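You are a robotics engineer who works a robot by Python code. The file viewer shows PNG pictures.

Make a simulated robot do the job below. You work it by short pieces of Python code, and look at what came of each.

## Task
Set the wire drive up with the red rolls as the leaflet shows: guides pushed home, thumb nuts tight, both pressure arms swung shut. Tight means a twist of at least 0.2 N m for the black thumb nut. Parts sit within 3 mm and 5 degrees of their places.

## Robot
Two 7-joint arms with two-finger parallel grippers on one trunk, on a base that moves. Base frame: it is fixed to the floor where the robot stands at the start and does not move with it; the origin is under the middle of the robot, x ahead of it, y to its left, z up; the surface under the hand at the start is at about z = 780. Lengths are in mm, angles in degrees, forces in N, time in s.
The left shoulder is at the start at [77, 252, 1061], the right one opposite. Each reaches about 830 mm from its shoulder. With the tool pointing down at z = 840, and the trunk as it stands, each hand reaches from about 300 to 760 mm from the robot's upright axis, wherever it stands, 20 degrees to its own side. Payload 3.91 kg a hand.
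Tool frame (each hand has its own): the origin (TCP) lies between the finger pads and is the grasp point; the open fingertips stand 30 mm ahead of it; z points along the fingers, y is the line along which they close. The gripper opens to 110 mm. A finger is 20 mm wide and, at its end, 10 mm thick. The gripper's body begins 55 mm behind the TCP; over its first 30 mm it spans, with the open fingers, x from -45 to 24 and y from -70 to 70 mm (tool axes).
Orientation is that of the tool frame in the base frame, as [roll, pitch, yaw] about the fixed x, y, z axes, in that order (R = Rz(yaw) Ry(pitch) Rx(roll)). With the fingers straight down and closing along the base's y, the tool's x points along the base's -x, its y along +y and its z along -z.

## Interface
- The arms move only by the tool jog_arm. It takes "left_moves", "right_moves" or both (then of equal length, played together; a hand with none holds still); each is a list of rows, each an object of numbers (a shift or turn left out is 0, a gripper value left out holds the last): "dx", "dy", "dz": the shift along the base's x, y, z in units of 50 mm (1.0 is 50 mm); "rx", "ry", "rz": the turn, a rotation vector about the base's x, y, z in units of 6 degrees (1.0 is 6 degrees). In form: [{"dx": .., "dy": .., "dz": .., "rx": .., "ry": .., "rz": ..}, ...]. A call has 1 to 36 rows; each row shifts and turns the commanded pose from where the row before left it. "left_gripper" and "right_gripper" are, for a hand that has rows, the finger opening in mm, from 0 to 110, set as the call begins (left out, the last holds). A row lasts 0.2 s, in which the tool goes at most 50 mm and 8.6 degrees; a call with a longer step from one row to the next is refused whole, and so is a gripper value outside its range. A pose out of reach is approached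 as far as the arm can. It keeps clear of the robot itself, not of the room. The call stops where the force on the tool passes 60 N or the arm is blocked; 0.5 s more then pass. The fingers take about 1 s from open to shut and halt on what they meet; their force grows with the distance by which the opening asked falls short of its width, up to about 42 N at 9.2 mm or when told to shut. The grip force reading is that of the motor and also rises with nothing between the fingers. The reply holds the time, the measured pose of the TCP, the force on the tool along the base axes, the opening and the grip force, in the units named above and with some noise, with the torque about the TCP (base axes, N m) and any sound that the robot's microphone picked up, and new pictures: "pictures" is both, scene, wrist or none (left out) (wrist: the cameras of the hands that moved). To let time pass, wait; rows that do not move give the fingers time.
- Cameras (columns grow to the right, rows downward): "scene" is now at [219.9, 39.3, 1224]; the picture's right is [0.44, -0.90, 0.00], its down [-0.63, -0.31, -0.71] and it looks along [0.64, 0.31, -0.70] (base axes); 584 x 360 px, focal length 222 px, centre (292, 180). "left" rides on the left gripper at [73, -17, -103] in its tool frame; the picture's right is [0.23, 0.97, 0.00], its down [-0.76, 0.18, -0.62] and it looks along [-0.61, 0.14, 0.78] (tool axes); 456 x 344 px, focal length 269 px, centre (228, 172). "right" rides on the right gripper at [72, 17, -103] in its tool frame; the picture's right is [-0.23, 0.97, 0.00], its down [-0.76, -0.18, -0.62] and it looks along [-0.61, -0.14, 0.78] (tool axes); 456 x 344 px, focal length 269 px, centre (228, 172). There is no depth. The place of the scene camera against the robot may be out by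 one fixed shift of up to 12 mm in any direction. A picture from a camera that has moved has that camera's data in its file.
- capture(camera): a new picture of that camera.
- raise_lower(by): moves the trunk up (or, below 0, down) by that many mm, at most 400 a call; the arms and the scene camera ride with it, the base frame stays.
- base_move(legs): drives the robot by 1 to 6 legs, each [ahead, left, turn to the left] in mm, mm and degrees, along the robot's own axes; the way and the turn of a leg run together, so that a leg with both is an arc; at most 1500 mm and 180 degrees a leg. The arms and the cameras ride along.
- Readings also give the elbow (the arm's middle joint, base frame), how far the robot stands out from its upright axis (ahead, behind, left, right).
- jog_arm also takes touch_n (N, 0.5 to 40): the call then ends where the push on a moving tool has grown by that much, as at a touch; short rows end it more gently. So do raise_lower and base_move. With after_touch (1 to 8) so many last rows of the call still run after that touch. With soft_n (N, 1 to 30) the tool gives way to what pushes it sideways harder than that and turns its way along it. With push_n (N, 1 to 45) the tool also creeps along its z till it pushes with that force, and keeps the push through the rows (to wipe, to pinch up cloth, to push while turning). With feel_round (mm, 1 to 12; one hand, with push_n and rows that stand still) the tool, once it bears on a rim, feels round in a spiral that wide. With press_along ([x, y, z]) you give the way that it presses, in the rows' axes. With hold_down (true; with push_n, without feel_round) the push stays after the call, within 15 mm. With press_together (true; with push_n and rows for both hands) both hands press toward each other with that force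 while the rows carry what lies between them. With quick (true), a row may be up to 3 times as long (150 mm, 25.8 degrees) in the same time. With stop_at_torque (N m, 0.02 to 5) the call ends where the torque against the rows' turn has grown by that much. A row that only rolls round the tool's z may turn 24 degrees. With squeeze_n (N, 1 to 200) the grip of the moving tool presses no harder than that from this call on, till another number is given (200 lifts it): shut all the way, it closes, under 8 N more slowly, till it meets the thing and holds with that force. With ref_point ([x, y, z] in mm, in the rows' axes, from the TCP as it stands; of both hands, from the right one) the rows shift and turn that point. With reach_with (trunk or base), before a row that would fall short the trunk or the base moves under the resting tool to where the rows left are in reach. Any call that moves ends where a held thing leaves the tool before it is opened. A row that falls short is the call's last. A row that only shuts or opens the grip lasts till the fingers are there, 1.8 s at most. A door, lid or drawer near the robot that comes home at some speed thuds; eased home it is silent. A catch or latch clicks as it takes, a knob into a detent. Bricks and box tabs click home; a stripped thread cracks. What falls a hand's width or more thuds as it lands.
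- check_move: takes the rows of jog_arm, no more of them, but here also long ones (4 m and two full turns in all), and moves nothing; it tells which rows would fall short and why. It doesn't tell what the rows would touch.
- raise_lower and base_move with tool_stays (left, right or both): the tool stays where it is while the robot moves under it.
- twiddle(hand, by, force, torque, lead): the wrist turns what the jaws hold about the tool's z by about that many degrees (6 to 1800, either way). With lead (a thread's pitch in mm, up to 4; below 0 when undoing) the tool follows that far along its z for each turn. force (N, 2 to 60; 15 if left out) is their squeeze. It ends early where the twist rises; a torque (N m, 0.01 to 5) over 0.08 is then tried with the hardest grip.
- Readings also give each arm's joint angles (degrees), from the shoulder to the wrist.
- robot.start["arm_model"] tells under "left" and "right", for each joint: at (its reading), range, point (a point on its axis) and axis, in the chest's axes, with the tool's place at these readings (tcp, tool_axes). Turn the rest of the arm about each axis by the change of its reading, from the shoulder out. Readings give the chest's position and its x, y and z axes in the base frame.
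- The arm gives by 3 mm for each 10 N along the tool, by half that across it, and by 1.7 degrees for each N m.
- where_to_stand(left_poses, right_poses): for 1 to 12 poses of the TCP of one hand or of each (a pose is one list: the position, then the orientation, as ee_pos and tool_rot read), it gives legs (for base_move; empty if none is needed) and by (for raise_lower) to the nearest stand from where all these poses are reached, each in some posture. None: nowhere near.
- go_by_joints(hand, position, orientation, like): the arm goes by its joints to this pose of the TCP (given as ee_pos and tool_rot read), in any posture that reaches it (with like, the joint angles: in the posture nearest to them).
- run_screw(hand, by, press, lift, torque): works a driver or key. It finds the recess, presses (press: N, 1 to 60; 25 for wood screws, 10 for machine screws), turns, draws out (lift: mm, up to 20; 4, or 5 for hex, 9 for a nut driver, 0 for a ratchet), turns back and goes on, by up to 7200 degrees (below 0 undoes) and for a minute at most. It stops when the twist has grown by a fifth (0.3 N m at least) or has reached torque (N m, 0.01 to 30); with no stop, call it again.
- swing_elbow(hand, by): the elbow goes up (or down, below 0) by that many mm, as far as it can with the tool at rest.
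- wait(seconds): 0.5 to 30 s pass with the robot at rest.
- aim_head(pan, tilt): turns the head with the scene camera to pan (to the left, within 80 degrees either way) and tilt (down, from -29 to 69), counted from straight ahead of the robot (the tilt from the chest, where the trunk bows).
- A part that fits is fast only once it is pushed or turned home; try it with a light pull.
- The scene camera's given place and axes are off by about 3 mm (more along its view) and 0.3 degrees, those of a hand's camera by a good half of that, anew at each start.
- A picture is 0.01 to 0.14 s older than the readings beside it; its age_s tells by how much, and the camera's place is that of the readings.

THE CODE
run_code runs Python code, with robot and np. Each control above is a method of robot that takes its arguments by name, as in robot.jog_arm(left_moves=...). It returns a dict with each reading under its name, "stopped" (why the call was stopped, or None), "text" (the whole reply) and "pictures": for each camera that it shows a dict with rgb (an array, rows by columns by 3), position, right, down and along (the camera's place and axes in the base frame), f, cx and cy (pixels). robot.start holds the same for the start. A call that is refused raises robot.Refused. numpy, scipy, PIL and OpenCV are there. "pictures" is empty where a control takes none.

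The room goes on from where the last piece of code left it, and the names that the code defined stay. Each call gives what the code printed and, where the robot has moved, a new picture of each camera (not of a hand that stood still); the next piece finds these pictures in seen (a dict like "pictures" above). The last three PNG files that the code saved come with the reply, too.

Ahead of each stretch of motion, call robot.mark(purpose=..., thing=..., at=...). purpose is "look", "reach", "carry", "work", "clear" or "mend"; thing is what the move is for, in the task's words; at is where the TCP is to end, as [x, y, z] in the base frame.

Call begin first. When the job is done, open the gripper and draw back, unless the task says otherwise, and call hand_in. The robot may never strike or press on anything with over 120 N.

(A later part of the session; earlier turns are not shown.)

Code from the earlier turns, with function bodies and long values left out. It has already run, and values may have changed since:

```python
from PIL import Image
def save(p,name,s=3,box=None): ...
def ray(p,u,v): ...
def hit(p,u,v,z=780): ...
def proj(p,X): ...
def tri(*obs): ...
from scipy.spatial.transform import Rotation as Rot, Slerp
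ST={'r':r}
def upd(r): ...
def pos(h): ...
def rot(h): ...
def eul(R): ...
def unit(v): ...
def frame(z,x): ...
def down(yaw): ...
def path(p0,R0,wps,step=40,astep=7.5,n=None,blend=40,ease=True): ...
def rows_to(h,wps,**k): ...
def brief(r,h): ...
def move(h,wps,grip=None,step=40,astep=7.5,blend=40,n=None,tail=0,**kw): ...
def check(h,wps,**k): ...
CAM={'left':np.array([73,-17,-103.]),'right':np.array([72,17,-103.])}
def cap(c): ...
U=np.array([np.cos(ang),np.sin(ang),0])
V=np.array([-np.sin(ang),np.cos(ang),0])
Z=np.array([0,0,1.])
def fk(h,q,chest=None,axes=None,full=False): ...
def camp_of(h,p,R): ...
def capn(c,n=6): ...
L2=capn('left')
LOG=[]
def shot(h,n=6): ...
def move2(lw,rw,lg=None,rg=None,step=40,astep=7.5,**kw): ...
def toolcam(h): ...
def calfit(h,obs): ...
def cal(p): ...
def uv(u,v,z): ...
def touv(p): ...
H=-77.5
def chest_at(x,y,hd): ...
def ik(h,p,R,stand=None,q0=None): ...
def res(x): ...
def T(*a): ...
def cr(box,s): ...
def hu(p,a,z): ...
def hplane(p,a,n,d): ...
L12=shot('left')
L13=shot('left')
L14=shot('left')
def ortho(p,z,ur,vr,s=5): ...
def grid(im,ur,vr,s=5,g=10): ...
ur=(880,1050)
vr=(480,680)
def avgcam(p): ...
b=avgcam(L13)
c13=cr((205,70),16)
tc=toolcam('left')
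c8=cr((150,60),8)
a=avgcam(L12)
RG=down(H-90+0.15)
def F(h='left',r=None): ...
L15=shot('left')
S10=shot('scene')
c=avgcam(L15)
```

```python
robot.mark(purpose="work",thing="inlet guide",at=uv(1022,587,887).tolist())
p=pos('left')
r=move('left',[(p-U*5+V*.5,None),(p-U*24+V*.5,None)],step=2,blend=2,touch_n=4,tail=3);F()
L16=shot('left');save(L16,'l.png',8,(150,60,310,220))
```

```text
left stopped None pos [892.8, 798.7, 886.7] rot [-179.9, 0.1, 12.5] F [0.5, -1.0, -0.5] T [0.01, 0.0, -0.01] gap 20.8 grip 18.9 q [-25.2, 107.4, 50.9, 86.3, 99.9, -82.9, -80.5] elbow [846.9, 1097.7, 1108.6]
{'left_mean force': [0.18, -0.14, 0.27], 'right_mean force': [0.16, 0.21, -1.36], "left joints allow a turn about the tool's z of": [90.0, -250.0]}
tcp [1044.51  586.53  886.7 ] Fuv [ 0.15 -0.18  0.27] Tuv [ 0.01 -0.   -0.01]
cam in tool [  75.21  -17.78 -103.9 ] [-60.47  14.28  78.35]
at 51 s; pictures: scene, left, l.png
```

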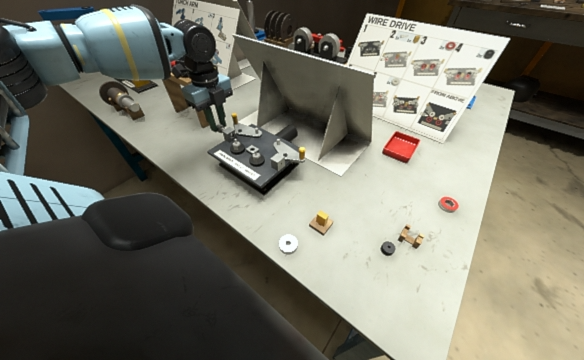

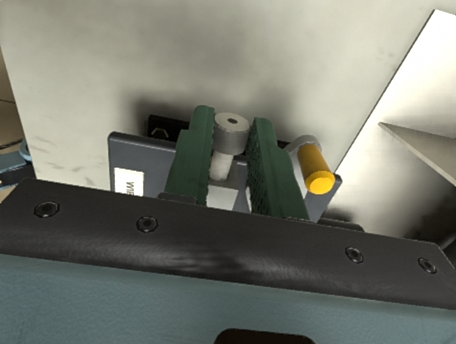

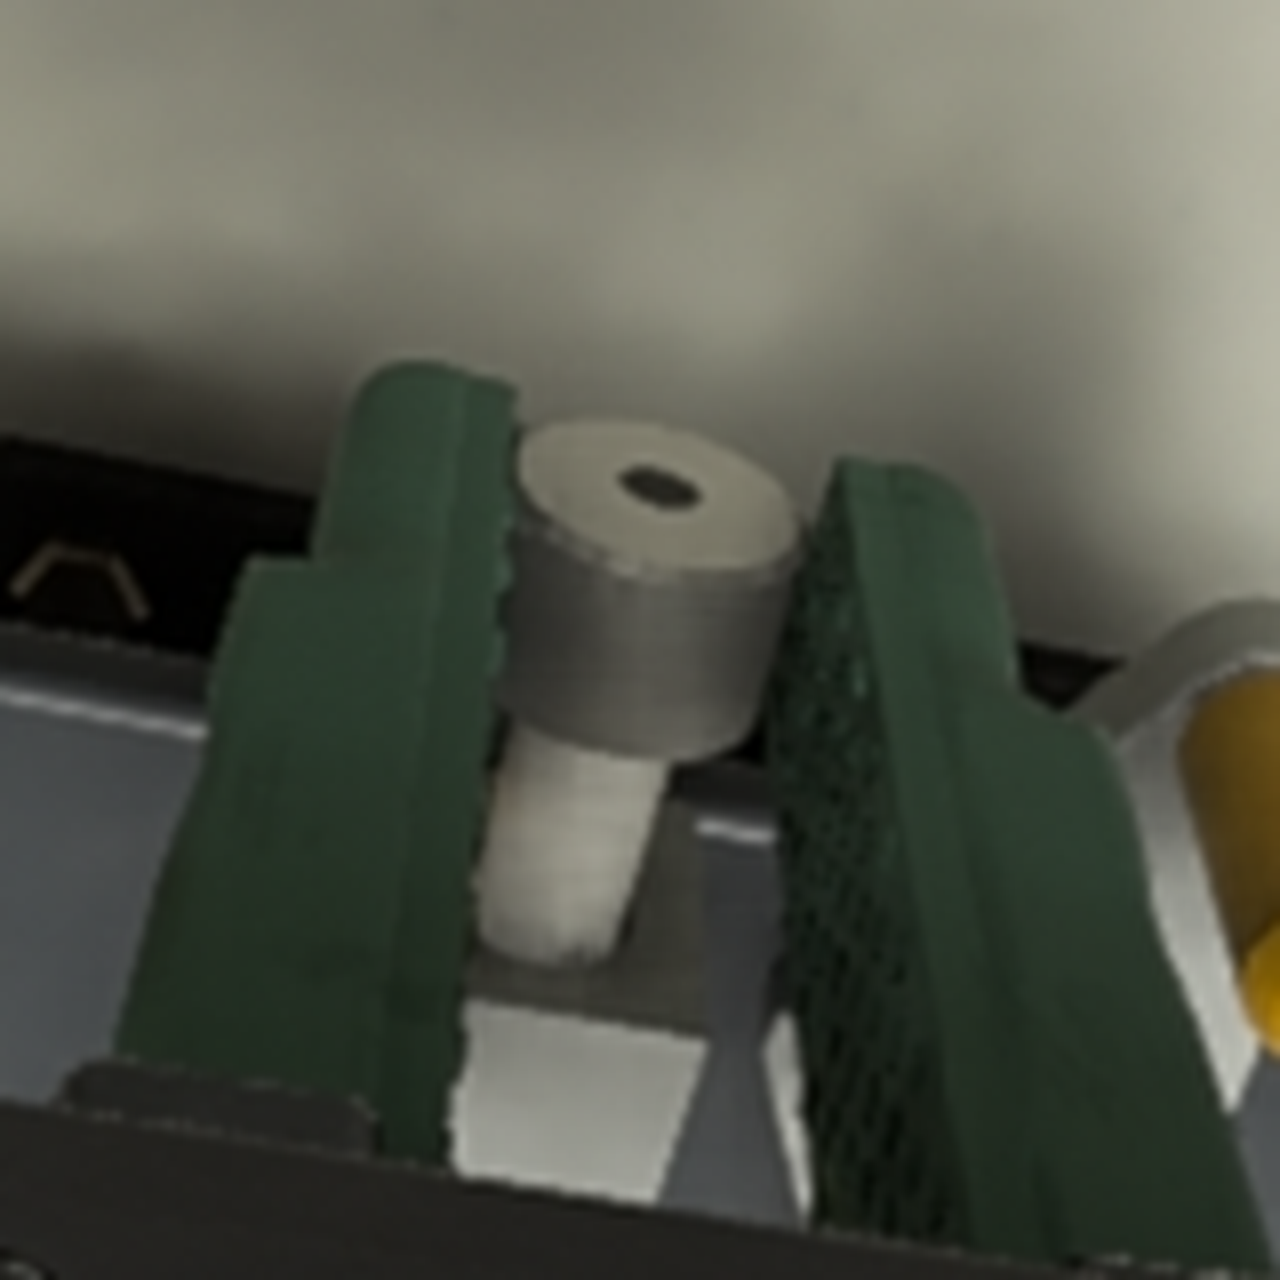

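```python
p=pos('left')
r=move('left',[(p-U*28,None)],step=1.5,touch_n=16,grip=0,squeeze_n=35);F()
print(r['text'][-400:])
L17=shot('left');save(L17,'l.png',8,(150,60,310,220))
S11=shot('scene');save(S11,'s.png',14,(190,90,270,160))
```

```text
left stopped None pos [871.0, 794.0, 886.7] rot [-180.0, -0.5, 12.8] F [12.0, 1.7, 1.5] T [0.08, -0.27, 0.02] gap 20.4 grip 32.7 q [-27.2, 107.5, 54.2, 90.3, 98.3, -83.6, -75.5] elbow [844.8, 1099.8, 1103.1]
{"left joints allow a turn about the tool's z of": [90.0, -250.0]}
tcp [1022.21  586.66  886.7 ] Fuv [ 0.15 -0.18  0.27] Tuv [ 0.02 -0.28  0.02]
64.0]
right_elbow: [-172.0, 780.3, 1152.9]
left joints allow a turn about the tool's z of: [90.0, -250.0]
trunk travel left (down, up): [-323.0, 191.0]
robot x, y, heading: [258.1, 1162.9, -77.1]
stands out: [552.0, 312.0, 628.0, 572.0]
chest position: [271.1, 1103.5, 1070.5]
chest axes: [[0.1881, -0.8234, -0.5354], [0.9748, 0.2232, -0.0008], [0.1201, -0.5217, 0.8446]]
head pan, tilt: [38.0, 48.1]
cam in tool [  74.73  -17.58 -102.65] [-60.82  14.    78.13]
at 55 s; pictures: scene, left, l.png, s.png
```

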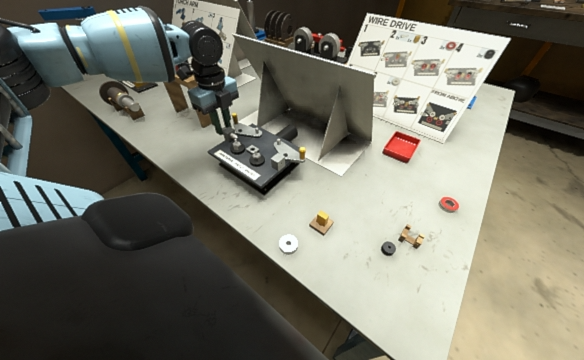

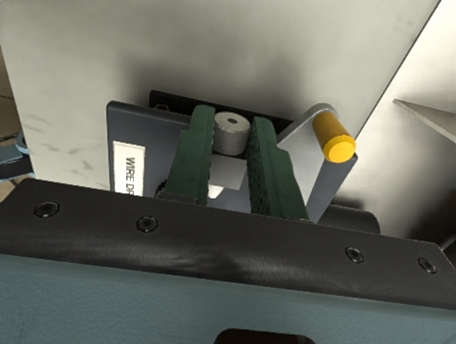

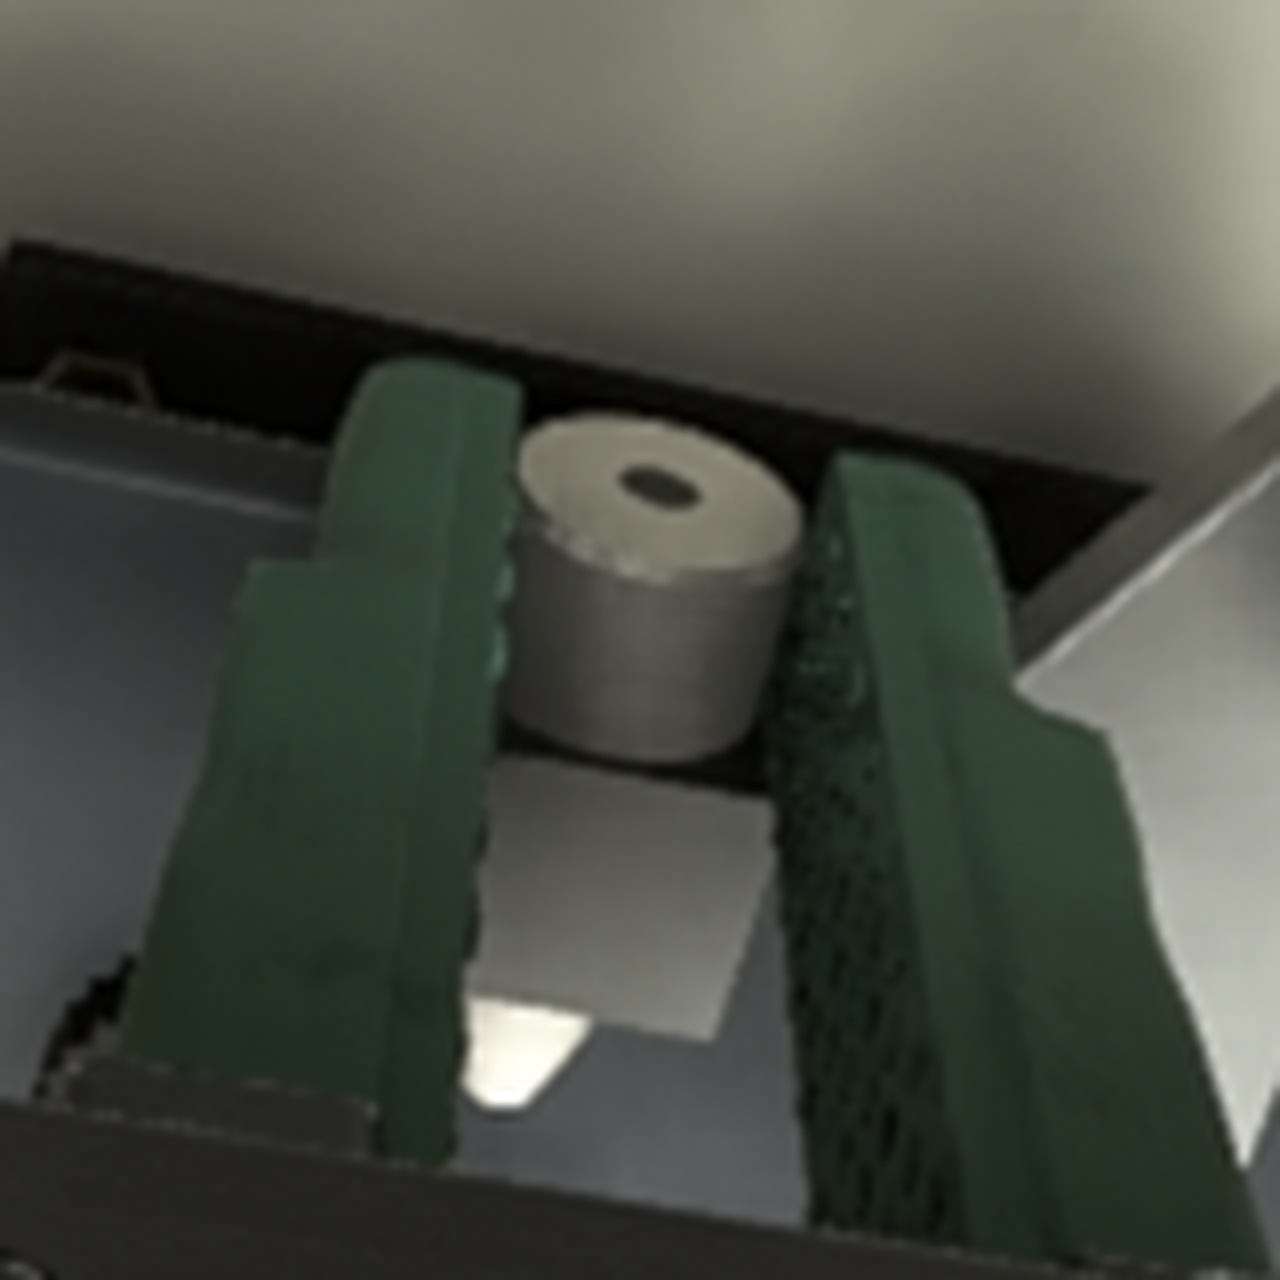

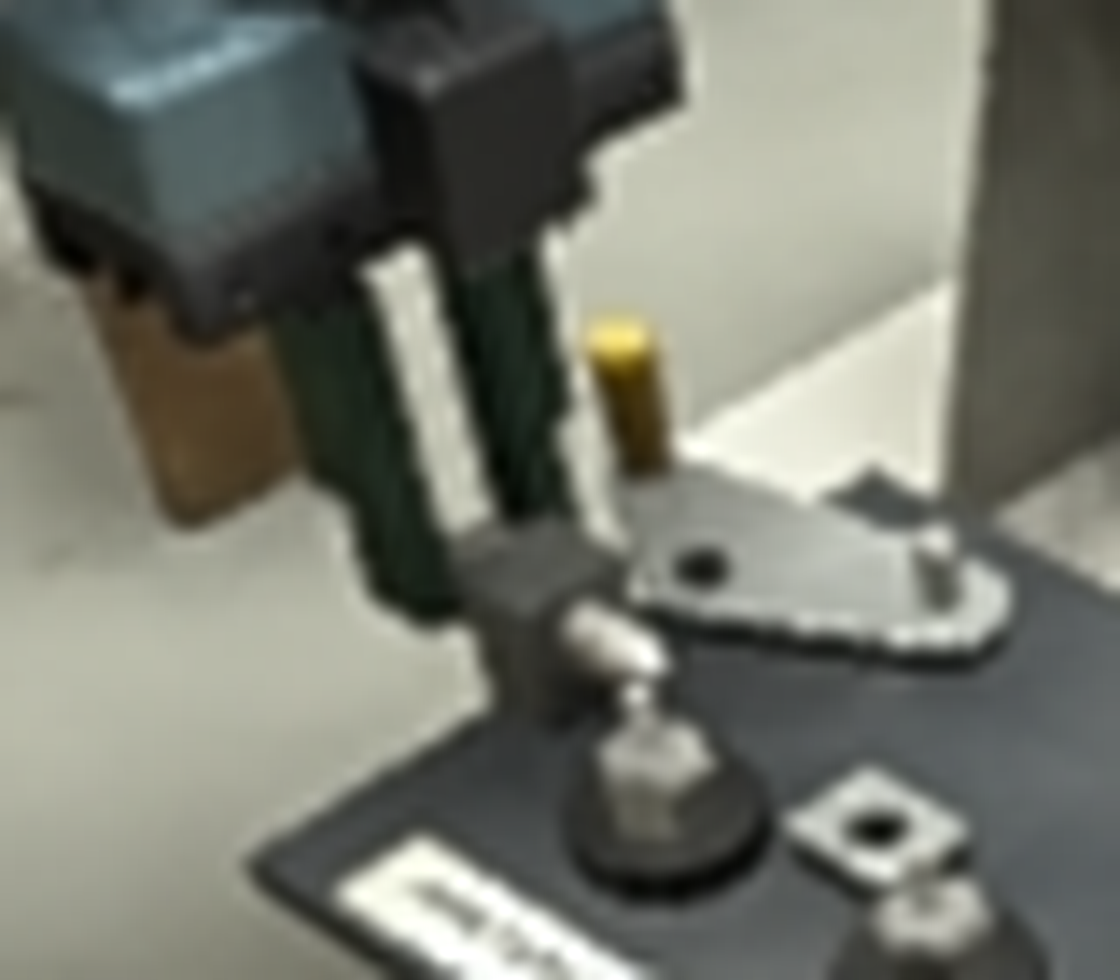

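```python
def upd(r):
    n={k:v for k,v in ST['r'].items() if 'mean force' not in k};n.update(r);ST['r']=n;return r
def rel(h,d,n=None,step=1.0,tail=3,**kw):
    r=move(h,[(pos(h)+np.array(d),None)],step=step,n=n,tail=tail,**kw);F(h);return r
r=rel('left',-U*3.5)
L18=shot('left')
r=rel('left',U*11,step=1.5)
L19=shot('left')
Image.fromarray(np.hstack([L18['rgb'][90:210,180:280],L19['rgb'][90:210,180:280]])).resize((1600,960),Image.LANCZOS).save('l.png')
```

```text
left stopped None pos [870.5, 793.9, 886.7] rot [180.0, -1.2, 12.9] F [18.8, 4.8, 4.9] T [0.15, -0.53, -0.03] gap 20.4 grip 32.3 q [-27.0, 107.7, 54.0, 90.8, 97.6, -83.7, -74.8] elbow [848.9, 1100.5, 1108.6]
{'left_mean force': [18.48, 5.62, 4.73], 'right_mean force': [0.28, -0.09, -0.97], "left joints allow a turn about the tool's z of": [90.0, -250.0]}
tcp [1021.7   586.67  886.7 ] Fuv [19.26  1.49  4.73] Tuv [ 0.03 -0.55 -0.03]
cam in tool [  73.87  -16.51 -103.28] [-60.68  14.2   78.22]
left stopped None pos [872.4, 794.1, 887.4] rot [-179.8, 0.1, 12.5] F [-2.0, 1.5, 0.5] T [0.08, 0.04, -0.03] gap 20.4 grip 32.6 q [-27.2, 107.5, 54.0, 89.3, 99.1, -83.5, -76.9] elbow [847.5, 1100.8, 1108.4]
{'left_mean force': [-1.38, 1.4, 0.96], 'right_mean force': [-0.3, -0.33, -0.92], "left joints allow a turn about the tool's z of": [90.0, -250.0]}
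tcp [1023.6   586.45  887.4 ] Fuv [-1.04  1.67  0.96] Tuv [ 0.09  0.02 -0.03]
cam in tool [  74.65  -17.27 -103.77] [-60.76  14.2   78.15]
at 59 s; pictures: scene, l.png
```

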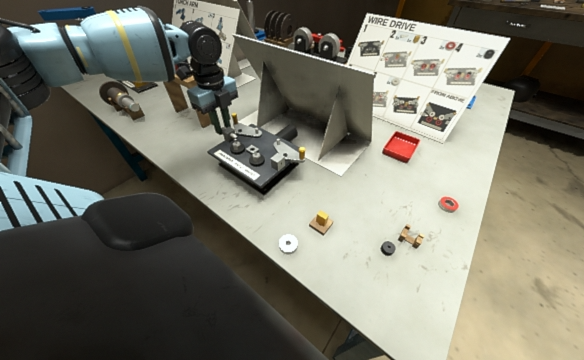

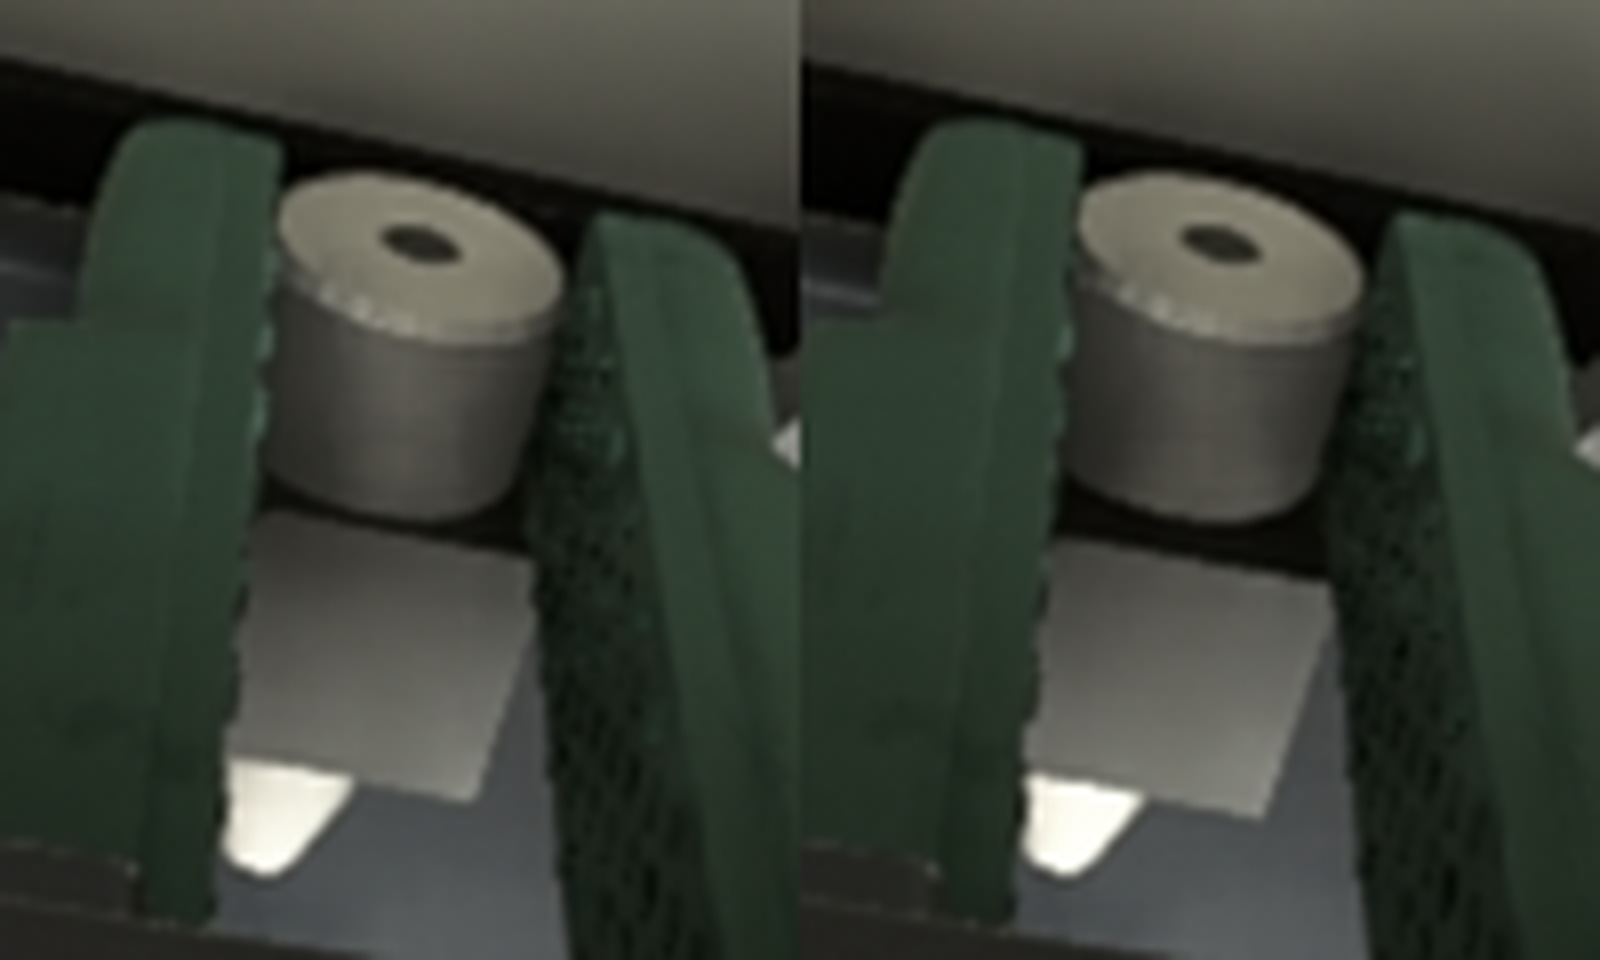

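```python
r=rel('left',U*2+V*0.5+Z*0.2,step=0.7,tail=4)
L20=shot('left')
Image.fromarray(np.hstack([L19['rgb'][90:210,180:280],L20['rgb'][90:210,180:280]])).resize((1600,960),Image.LANCZOS).save('l.png')
print(r['text'][:700])
```

```text
left stopped None pos [875.2, 796.4, 886.6] rot [-180.0, 0.0, 12.6] F [0.0, -0.8, 0.7] T [-0.04, -0.01, -0.03] gap 20.4 grip 32.4 q [-27.1, 107.2, 53.9, 89.5, 98.9, -83.5, -76.8] elbow [848.8, 1100.2, 1109.1]
{'left_mean force': [0.16, -0.33, 0.29], 'right_mean force': [0.15, -0.22, -1.06], "left joints allow a turn about the tool's z of": [90.0, -250.0]}
tcp [1026.83  588.09  886.6 ] Fuv [ 0.08 -0.36  0.29] Tuv [-0.04 -0.   -0.03]
cam in tool [  73.49  -16.16 -104.  ] [-60.86  13.91  78.12]
time_s: 60.7
left_ee_pos: [875.2, 796.4, 886.6]
left_tool_rot: [-180.0, 0.0, 12.6]
left_contact_force: [0.0, -0.8, 0.7]
left_mean force: [0.16, -0.33, 0.29]
left_ft_torque: [-0.04, -0.01, -0.03]
left_finger_gap: 20.4
left_grasp_force: 32.4
left_joint angles: [-27.1, 107.2, 53.9, 89.5, 98.9, -83.5, -76.8]
left_elbow: [848.8, 1100.2, 1109.1]
right_ee_pos: [114.2, 749.0, 1069.6]
right_tool_rot: [-179.9, 0.0, 115.0]
right_contact_force: [1.0, 0.0, -1.5]
right_mean force: [0.15, -0.22, -1.06]
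right_ft_torque: [0.01, 0.01, 0.03]
right_finger_gap: 38.7
right_grasp_force: 42.4
right_joint angles: [145.3, 54.0, -76.7, 123.8, 120.1, -107.7, 64.0]
right_elbow: [-172.0, 780.3, 1152.9]
left joints allow
at 61 s; pictures: scene, l.png
```

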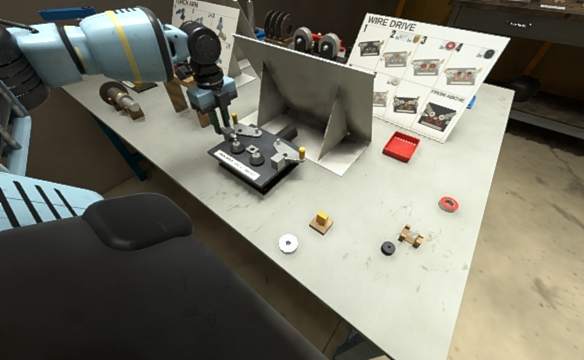

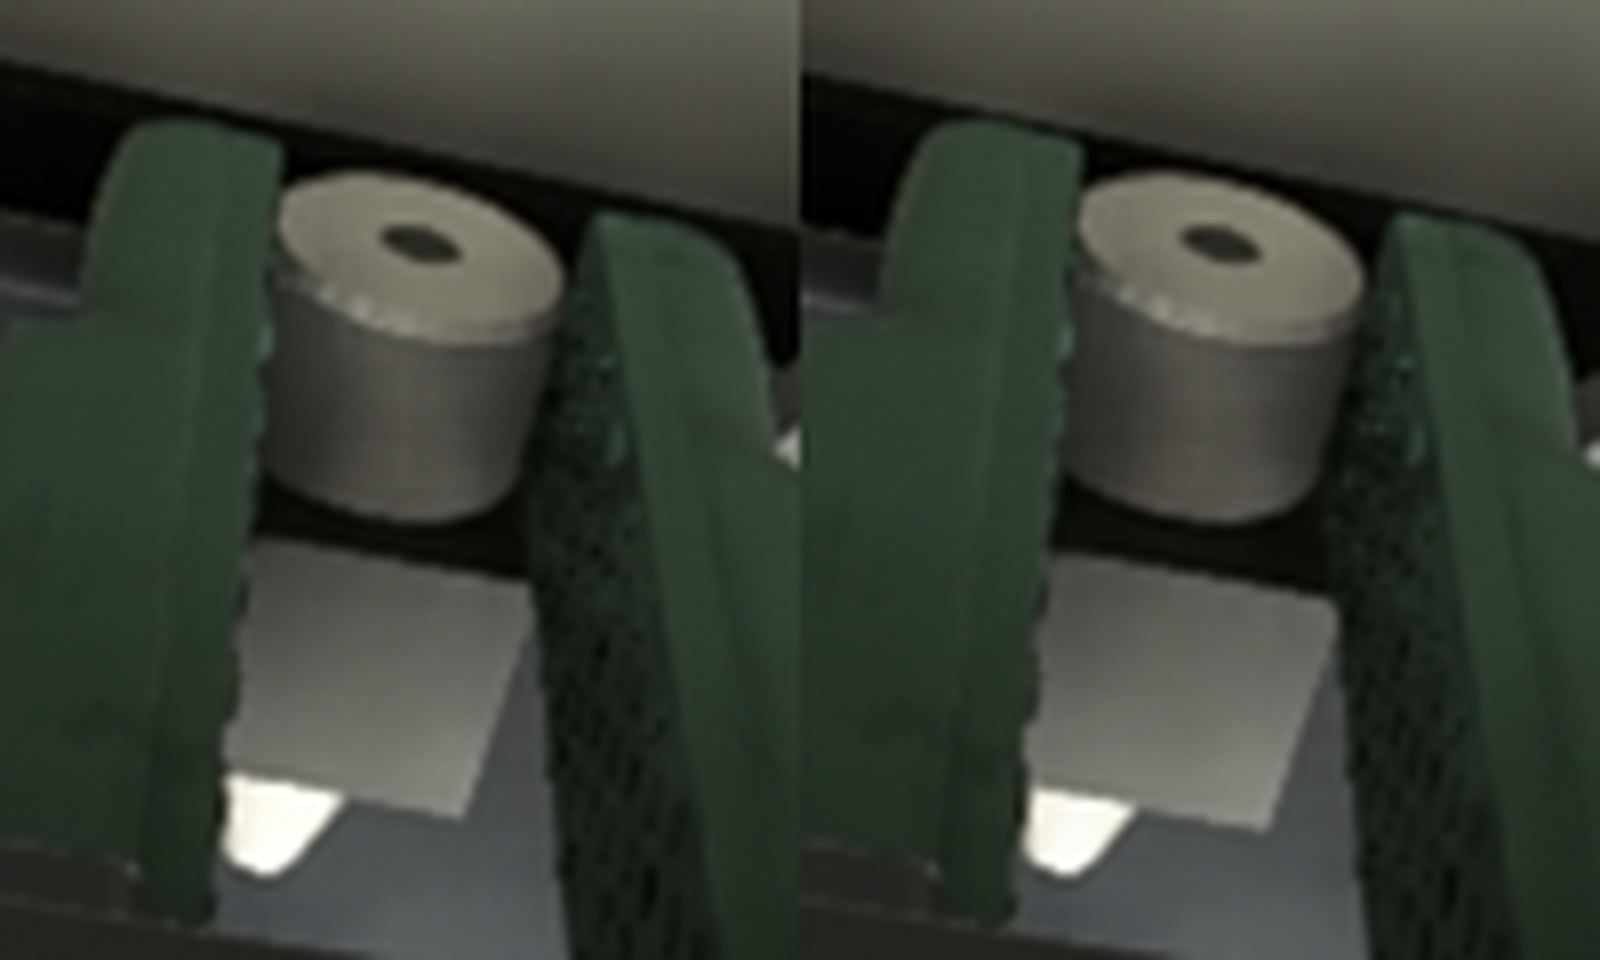

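```python
robot.mark(purpose="mend",thing="inlet guide",at=(pos('left')+U*4-Z*4).tolist())
r=upd(robot.jog_arm(left_moves=[{'dx':0}]*2+rows_to('left',[(pos('left')+U*4-Z*4,None)],step=3),left_gripper=26,squeeze_n=200));brief(r,'left')
L21=shot('left')
r=upd(robot.jog_arm(left_moves=[{'dx':0}]*4,left_gripper=0));brief(r,'left');F()
L22=shot('left')
def strip(ps,name='l.png',box=(180,90,280,210),s=5):
    im=np.hstack([p['rgb'][box[1]:box[3],box[0]:box[2]] for p in ps]);save(im,name,s)
strip([L20,L21,L22])
```

```text
left stopped None pos [879.9, 796.6, 882.6] rot [-179.9, 0.0, 12.6] F [0.6, -0.3, -0.5] T [0.03, 0.0, 0.02] gap 25.5 grip 0.0 q [-27.5, 107.2, 53.6, 88.5, 98.9, -83.0, -77.9] elbow [849.3, 1100.7, 1106.7]
{"left joints allow a turn about the tool's z of": [90.0, -250.0]}
cam in tool [  73.23  -16.09 -104.17] [-60.67  14.17  78.22]
left stopped None pos [879.7, 796.9, 882.5] rot [-179.9, 0.0, 12.5] F [0.3, 1.1, 0.0] T [0.05, 0.02, -0.01] gap 19.8 grip 42.1 q [-27.5, 107.2, 53.6, 88.6, 98.9, -83.0, -77.9] elbow [849.3, 1100.7, 1106.7]
{'left_mean force': [-0.1, 0.59, 0.24], 'right_mean force': [0.12, 0.07, -0.99], "left joints allow a turn about the tool's z of": [90.0, -250.0]}
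tcp [1031.33  587.61  882.5 ] Fuv [0.03 0.6  0.24] Tuv [ 0.05  0.01 -0.01]
cam in tool [  73.16  -16.02 -104.27] [-60.64  14.14  78.25]
at 64 s; pictures: scene, left, l.png
```

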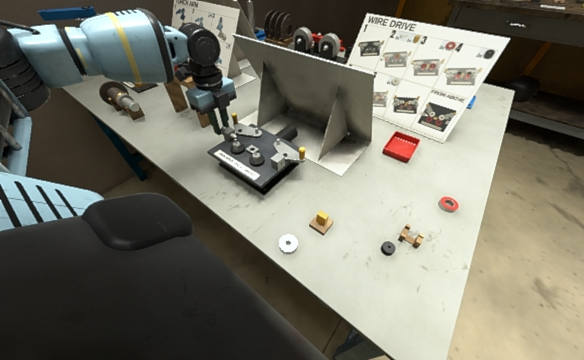

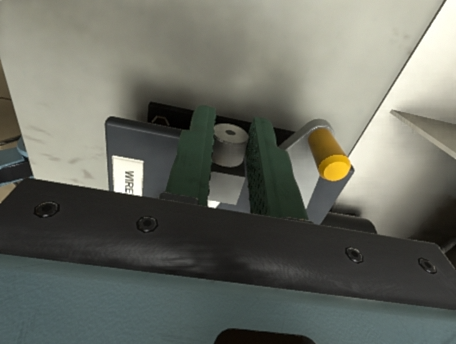

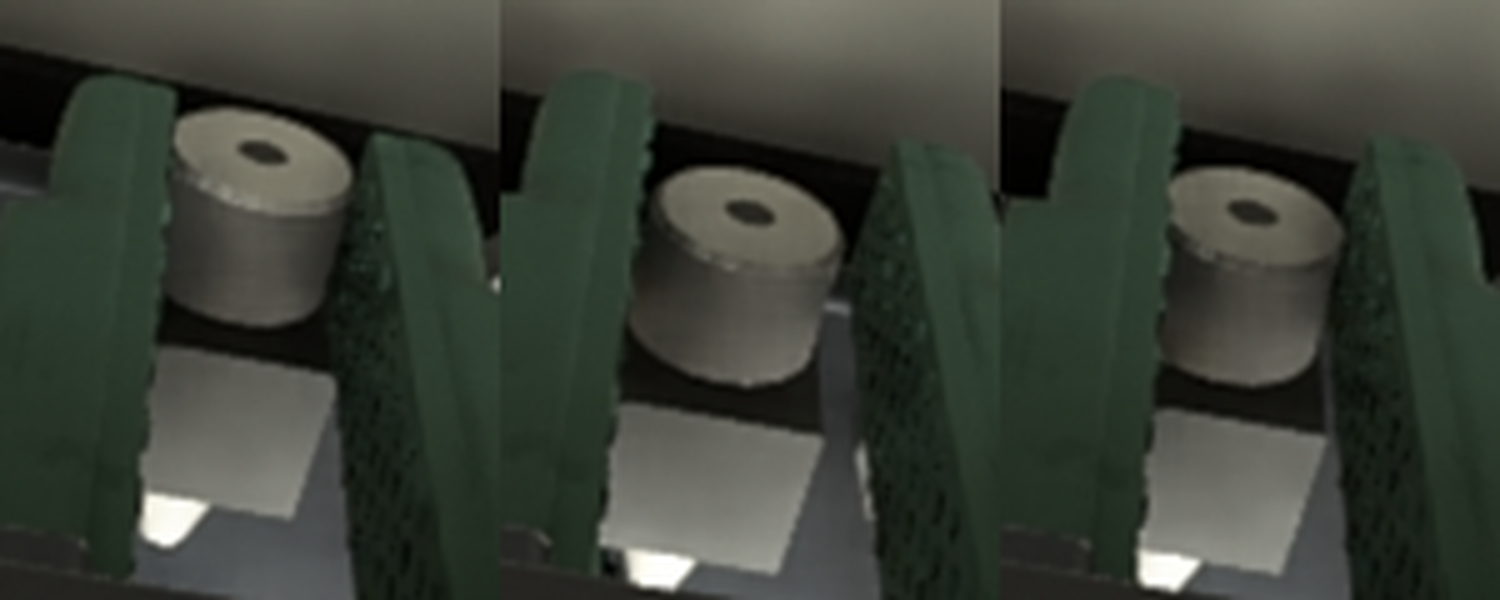

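```python
robot.mark(purpose="work",thing="inlet guide",at=(pos('left')-U*4).tolist())
rel('left',U*12,step=4,tail=0)
rel('left',-U*14.5,step=3)
ps=[shot('left')]
def push_u(d,deg):
    r=move('left',[(pos('left')-U*d,Rot.from_rotvec(V*np.radians(deg))*rot('left'))],step=1.2,tail=3);F()
    ps.append(shot('left'));return r
push_u(3,0.2);push_u(4,0.5);push_u(4,0.5)
strip(ps,s=4)
```

```text
left stopped None pos [892.0, 798.1, 883.7] rot [-179.9, 0.0, 12.5] F [0.4, 0.3, 0.5] T [0.04, 0.03, 0.0] gap 19.7 grip 42.4 q [-27.4, 107.1, 53.4, 86.5, 99.1, -83.2, -80.1] elbow [849.5, 1100.1, 1107.5]
{"left joints allow a turn about the tool's z of": [90.0, -250.0]}
tcp [1043.6   586.12  883.7 ] Fuv [0.46 0.21 0.5 ] Tuv [0.05 0.02 0.  ]
left stopped None pos [877.5, 796.1, 883.0] rot [-179.9, 0.0, 12.5] F [0.6, 0.1, 1.5] T [-0.02, 0.02, -0.05] gap 19.9 grip 42.4 q [-27.2, 107.4, 53.2, 88.9, 99.1, -82.8, -77.6] elbow [846.8, 1102.0, 1106.8]
{'left_mean force': [0.85, 0.63, 2.3], 'right_mean force': [-0.25, 0.23, -0.94], "left joints allow a turn about the tool's z of": [90.0, -250.0]}
tcp [1029.01  587.3   883.  ] Fuv [0.97 0.43 2.3 ] Tuv [-0.02  0.02 -0.05]
cam in tool [  73.65  -16.84 -103.87] [-60.84  14.24  78.08]
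left stopped None pos [876.9, 796.2, 883.3] rot [-179.9, -0.2, 12.8] F [5.8, 2.4, 1.9] T [0.01, -0.08, 0.0] gap 19.9 grip 41.4 q [-27.0, 107.4, 53.1, 89.3, 98.8, -82.9, -76.9] elbow [846.8, 1102.0, 1106.8]
{'left_mean force': [5.39, 1.67, 1.6], 'right_mean force': [-0.14, 0.24, -1.02], "left joints allow a turn about the tool's z of": [90.0, -250.0]}
tcp [1028.44  587.53  883.3 ] Fuv [5.62 0.46 1.6 ] Tuv [-0.01 -0.08  0.  ]
cam in tool [  74.09  -16.86 -102.21] [-60.79  14.02  78.15]
left stopped None pos [876.7, 796.1, 883.3] rot [-180.0, -0.5, 12.8] F [18.4, 2.1, 3.9] T [0.06, -0.36, -0.03] gap 20.4 grip 41.6 q [-26.8, 107.4, 53.0, 89.7, 98.5, -82.9, -76.3] elbow [846.8, 1102.0, 1106.8]
{'left_mean force': [17.61, 1.59, 4.44], 'right_mean force': [0.08, -0.09, -1.27], "left joints allow a turn about the tool's z of": [90.0, -250.0]}
tcp [1028.23  587.48  883.3 ] Fuv [17.54 -2.26  4.44] Tuv [-0.02 -0.36 -0.03]
cam in tool [  72.89  -16.67 -103.87] [-60.87  14.23  78.05]
left stopped None pos [876.6, 796.1, 883.3] rot [179.9, -0.6, 12.8] F [26.7, 5.0, 4.9] T [0.08, -0.64, 0.02] gap 20.4 grip 42.6 q [-26.7, 107.5, 53.0, 89.9, 98.4, -82.9, -76.1] elbow [847.4, 1103.4, 1108.4]
{'left_mean force': [25.28, 4.06, 3.63], 'right_mean force': [0.22, -0.1, -1.36], "left joints allow a turn about the tool's z of": [90.0, -250.0]}
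tcp [1028.13  587.5   883.3 ] Fuv [25.56 -1.51  3.63] Tuv [-0.06 -0.64  0.02]
cam in tool [  72.88  -16.53 -103.87] [-60.87  14.11  78.07]
at 72 s; pictures: scene, left, l.png
```

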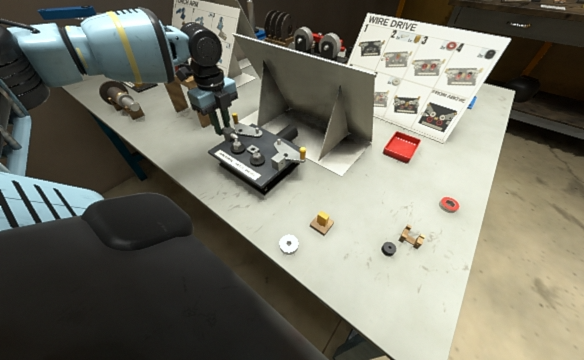

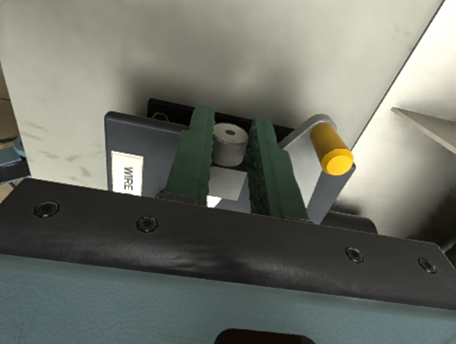

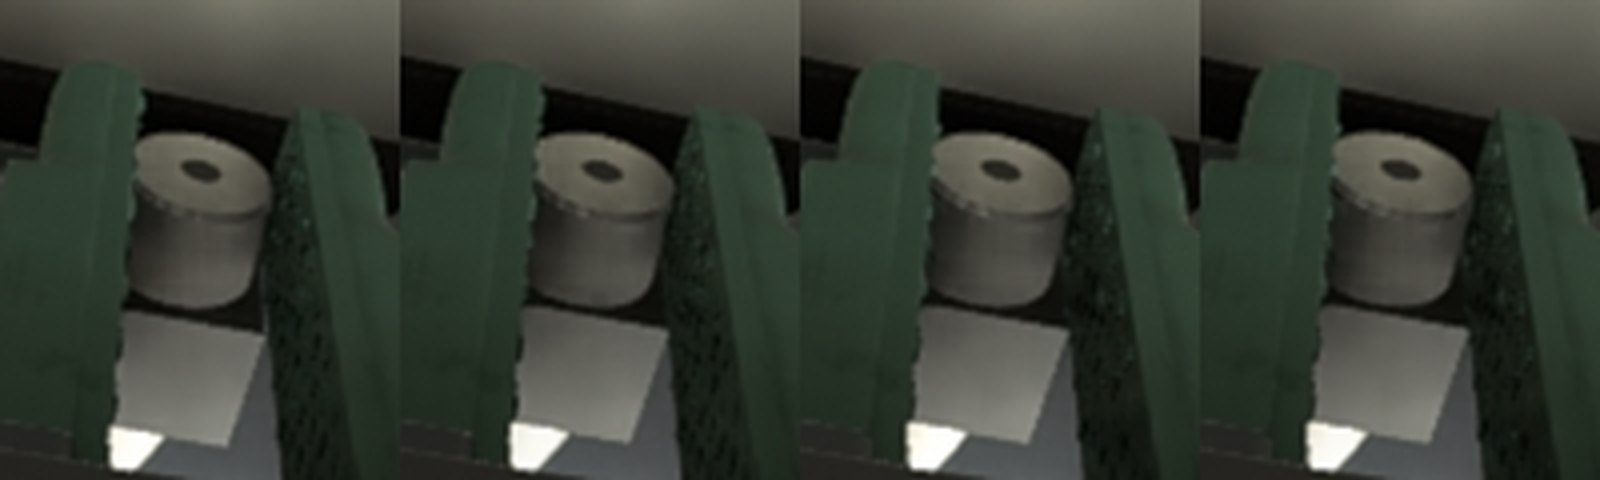

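```python
from scipy.ndimage import map_coordinates
def prof(p,cam,pts):
    q=proj(cam,pts)-0.5;return map_coordinates(p['rgb'].astype(float).mean(2),[q[:,1],q[:,0]],order=3)
xs=np.arange(-10,-20,-0.5)
for p in (L22,ps[0],ps[1],ps[3]):
    print(prof(p,tc,np.array([[x,0,13] for x in xs])).round())
print(xs)
im=np.clip(ps[3]['rgb'].astype(float)*2,0,255)
save(im,'l.png',12,(195,115,270,210))
save(L2['rgb'][::-1,::-1],'o.png',14,(130,185,205,230))
```

```text
[81. 82. 82. 82. 83. 85. 89. 90. 69. 33.  8. 11. 17. 17. 17. 17. 15. 19.
 42. 73.]
[80. 79. 78. 78. 79. 79. 80. 80. 63. 37. 18. 11. 19. 46. 81. 94. 91. 89.
 89. 90.]
[73. 72. 69. 68. 67. 67. 67. 67. 50. 24. 18. 41. 67. 81. 83. 83. 83. 82.
 83. 85.]
[72. 71. 68. 66. 68. 67. 68. 67. 45. 21. 25. 54. 77. 83. 84. 84. 84. 83.
 85. 86.]
[-10.  -10.5 -11.  -11.5 -12.  -12.5 -13.  -13.5 -14.  -14.5 -15.  -15.5
 -16.  -16.5 -17.  -17.5 -18.  -18.5 -19.  -19.5]
at 72 s; pictures: l.png, o.png
```

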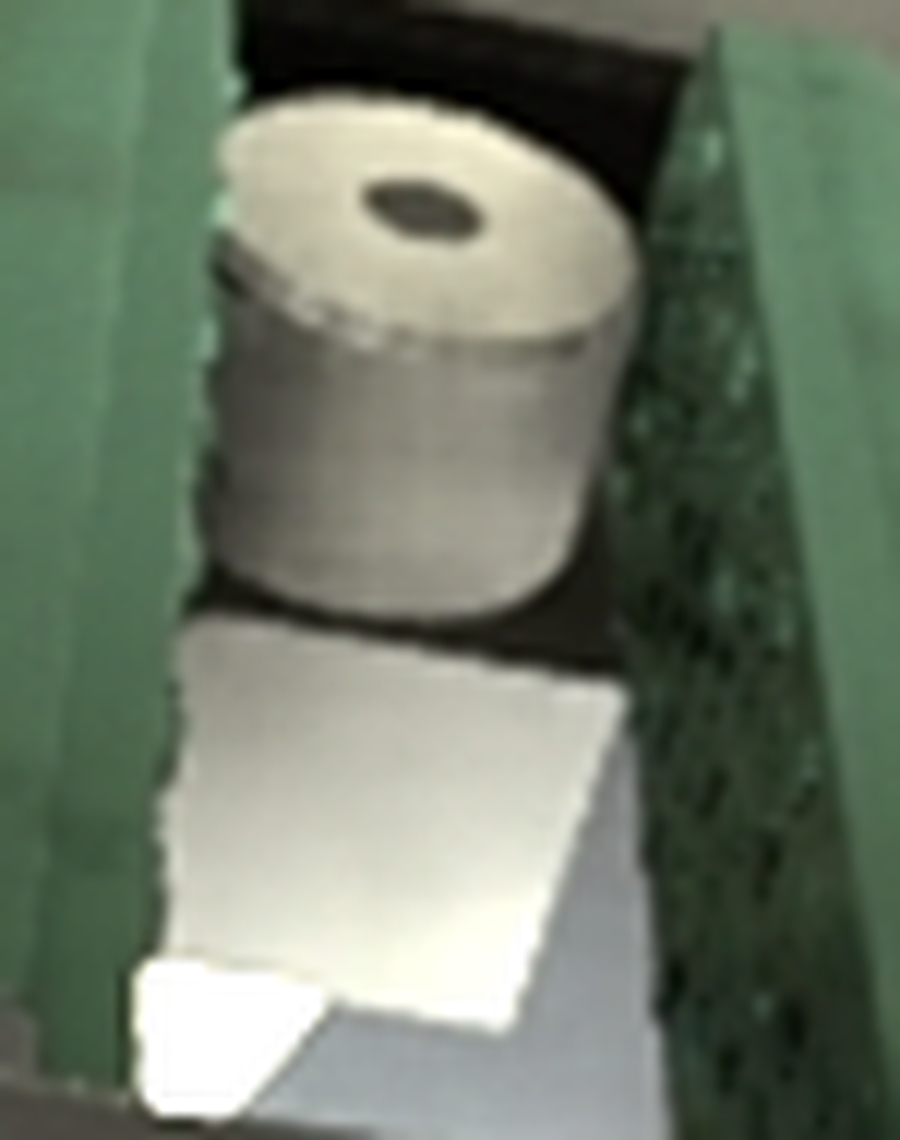

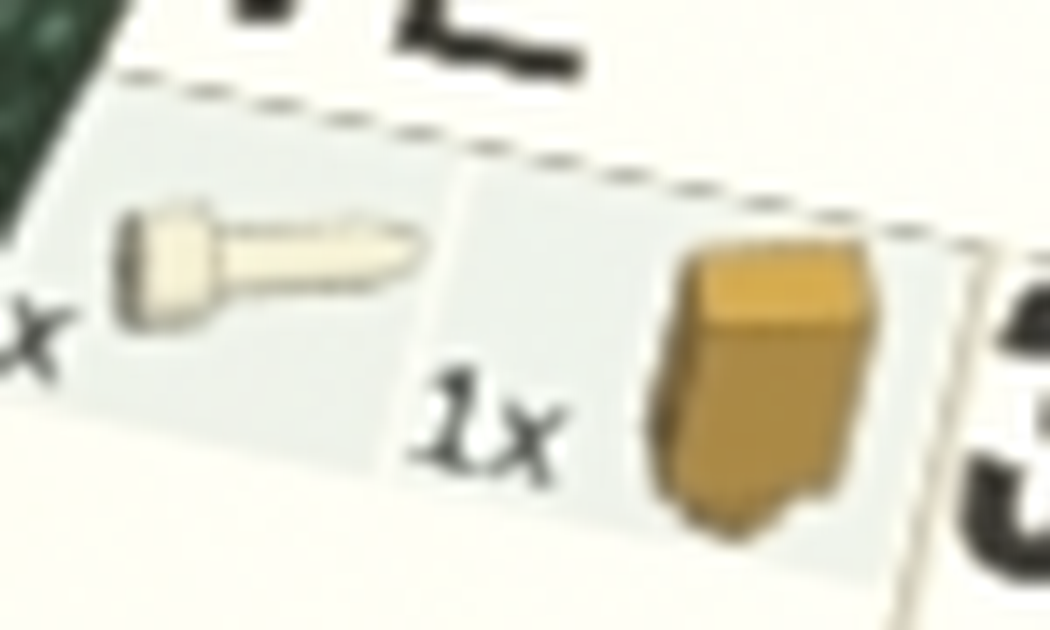

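```python
push_u(4,0.5)
r=move('left',[(pos('left')+U*14.6,Rot.from_rotvec(-V*np.radians(1.7))*rot('left'))],step=2.5,tail=5);F()
ps.append(shot('left'))
for p in ps[-2:]:
    print(prof(p,tc,np.array([[x,0,13] for x in xs])).round())
```

```text
left stopped None pos [873.7, 794.9, 882.4] rot [179.8, -0.1, 13.0] F [26.4, 3.2, 2.9] T [0.05, -0.66, -0.01] gap 20.4 grip 42.0 q [-26.7, 107.3, 53.0, 90.3, 98.6, -82.6, -75.8] elbow [850.6, 1100.7, 1109.6]
{'left_mean force': [27.14, 3.14, 3.4], 'right_mean force': [-0.13, -0.05, -0.6], "left joints allow a turn about the tool's z of": [90.0, -250.0]}
tcp [1025.04  586.95  882.4 ] Fuv [27.18 -2.81  3.4 ] Tuv [-0.09 -0.66 -0.01]
cam in tool [  74.09  -17.06 -103.23] [-60.71  14.07  78.2 ]
left stopped None pos [876.3, 796.7, 882.7] rot [179.8, 0.2, 12.6] F [-0.5, -1.8, 0.4] T [-0.03, 0.01, 0.03] gap 20.4 grip 42.2 q [-26.6, 107.1, 52.7, 89.4, 99.1, -82.5, -77.2] elbow [850.6, 1100.7, 1109.6]
{'left_mean force': [-0.44, -1.51, 0.43], 'right_mean force': [0.11, -0.17, -1.06], "left joints allow a turn about the tool's z of": [90.0, -250.0]}
tcp [1027.97  588.15  882.7 ] Fuv [-0.76 -1.38  0.43] Tuv [-0.03  0.02  0.03]
cam in tool [  73.07  -15.5  -104.01] [-60.72  14.17  78.18]
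[62. 64. 58. 38. 19. 24. 50. 73. 78. 76. 76. 77. 77. 78. 80. 82. 82. 83.
 83. 84.]
[75. 78. 71. 46. 21. 11. 12. 13.  9. 13. 35. 69. 86. 85. 87. 87. 86. 87.
 88. 89.]
at 76 s; pictures: scene
```

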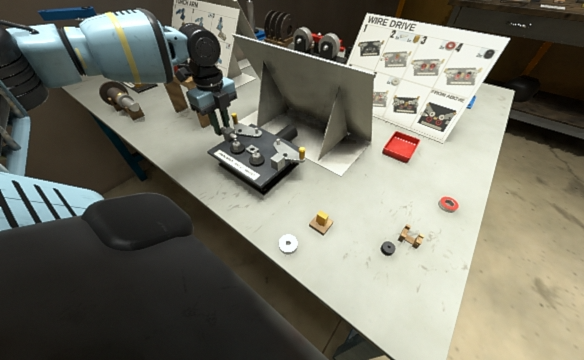

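```python
r=rel('left',-U*6.5-V*0.3,step=1.5,tail=2)
ps.append(shot('left'));print(prof(ps[-1],tc,np.array([[x,0,13] for x in xs])).round())
robot.mark(purpose="clear",thing="inlet guide",at=uv(1028,590,950).tolist())
r=rel('left',U*3,step=1.5,tail=0)
r=upd(robot.jog_arm(left_moves=[{'dx':0}]*2+rows_to('left',[(pos('left')+U*1.5+Z*8,None),(pos('left')+U*1.5+Z*30,None)],step=10,blend=4),left_gripper=32));brief(r,'left')
L23=shot('left');save(L23,'l.png',8,(150,50,310,210))
```

```text
left stopped None pos [874.2, 795.3, 883.1] rot [179.8, 0.0, 12.6] F [8.8, 1.7, 1.2] T [0.01, -0.16, 0.02] gap 20.4 grip 42.2 q [-26.5, 107.4, 52.6, 90.1, 98.7, -82.5, -76.2] elbow [845.1, 1100.7, 1109.2]
{'left_mean force': [6.89, 0.44, 1.64], 'right_mean force': [0.11, 0.14, -1.45], "left joints allow a turn about the tool's z of": [90.0, -250.0]}
tcp [1025.61  587.24  883.1 ] Fuv [ 6.82 -1.06  1.64] Tuv [-0.02 -0.16  0.02]
cam in tool [  72.74  -16.99 -103.96] [-60.38  14.41  78.4 ]
[66. 69. 61. 36. 24. 44. 73. 80. 79. 78. 78. 79. 80. 81. 82. 83. 84. 85.
 87. 87.]
left stopped None pos [874.4, 795.0, 883.0] rot [-179.9, -0.1, 12.5] F [2.1, 0.5, 0.3] T [0.06, -0.05, -0.01] gap 20.4 grip 42.3 q [-26.6, 107.5, 52.5, 89.7, 99.1, -82.5, -76.6] elbow [847.2, 1100.8, 1110.2]
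{"left joints allow a turn about the tool's z of": [90.0, -250.0]}
tcp [1025.74  586.9   883.  ] Fuv [2.16 0.03 0.3 ] Tuv [ 0.05 -0.06 -0.01]
left stopped None pos [874.9, 796.8, 912.6] rot [-179.9, 0.0, 12.5] F [0.3, 0.3, 0.0] T [-0.02, 0.01, 0.0] gap 32.4 grip 0.1 q [-23.1, 107.5, 53.3, 89.4, 99.9, -86.7, -76.9] elbow [846.8, 1104.4, 1113.7]
{"left joints allow a turn about the tool's z of": [90.0, -250.0]}
cam in tool [  73.48  -16.97 -102.57] [-60.73  14.48  78.11]
at 80 s; pictures: scene, left, l.png
```

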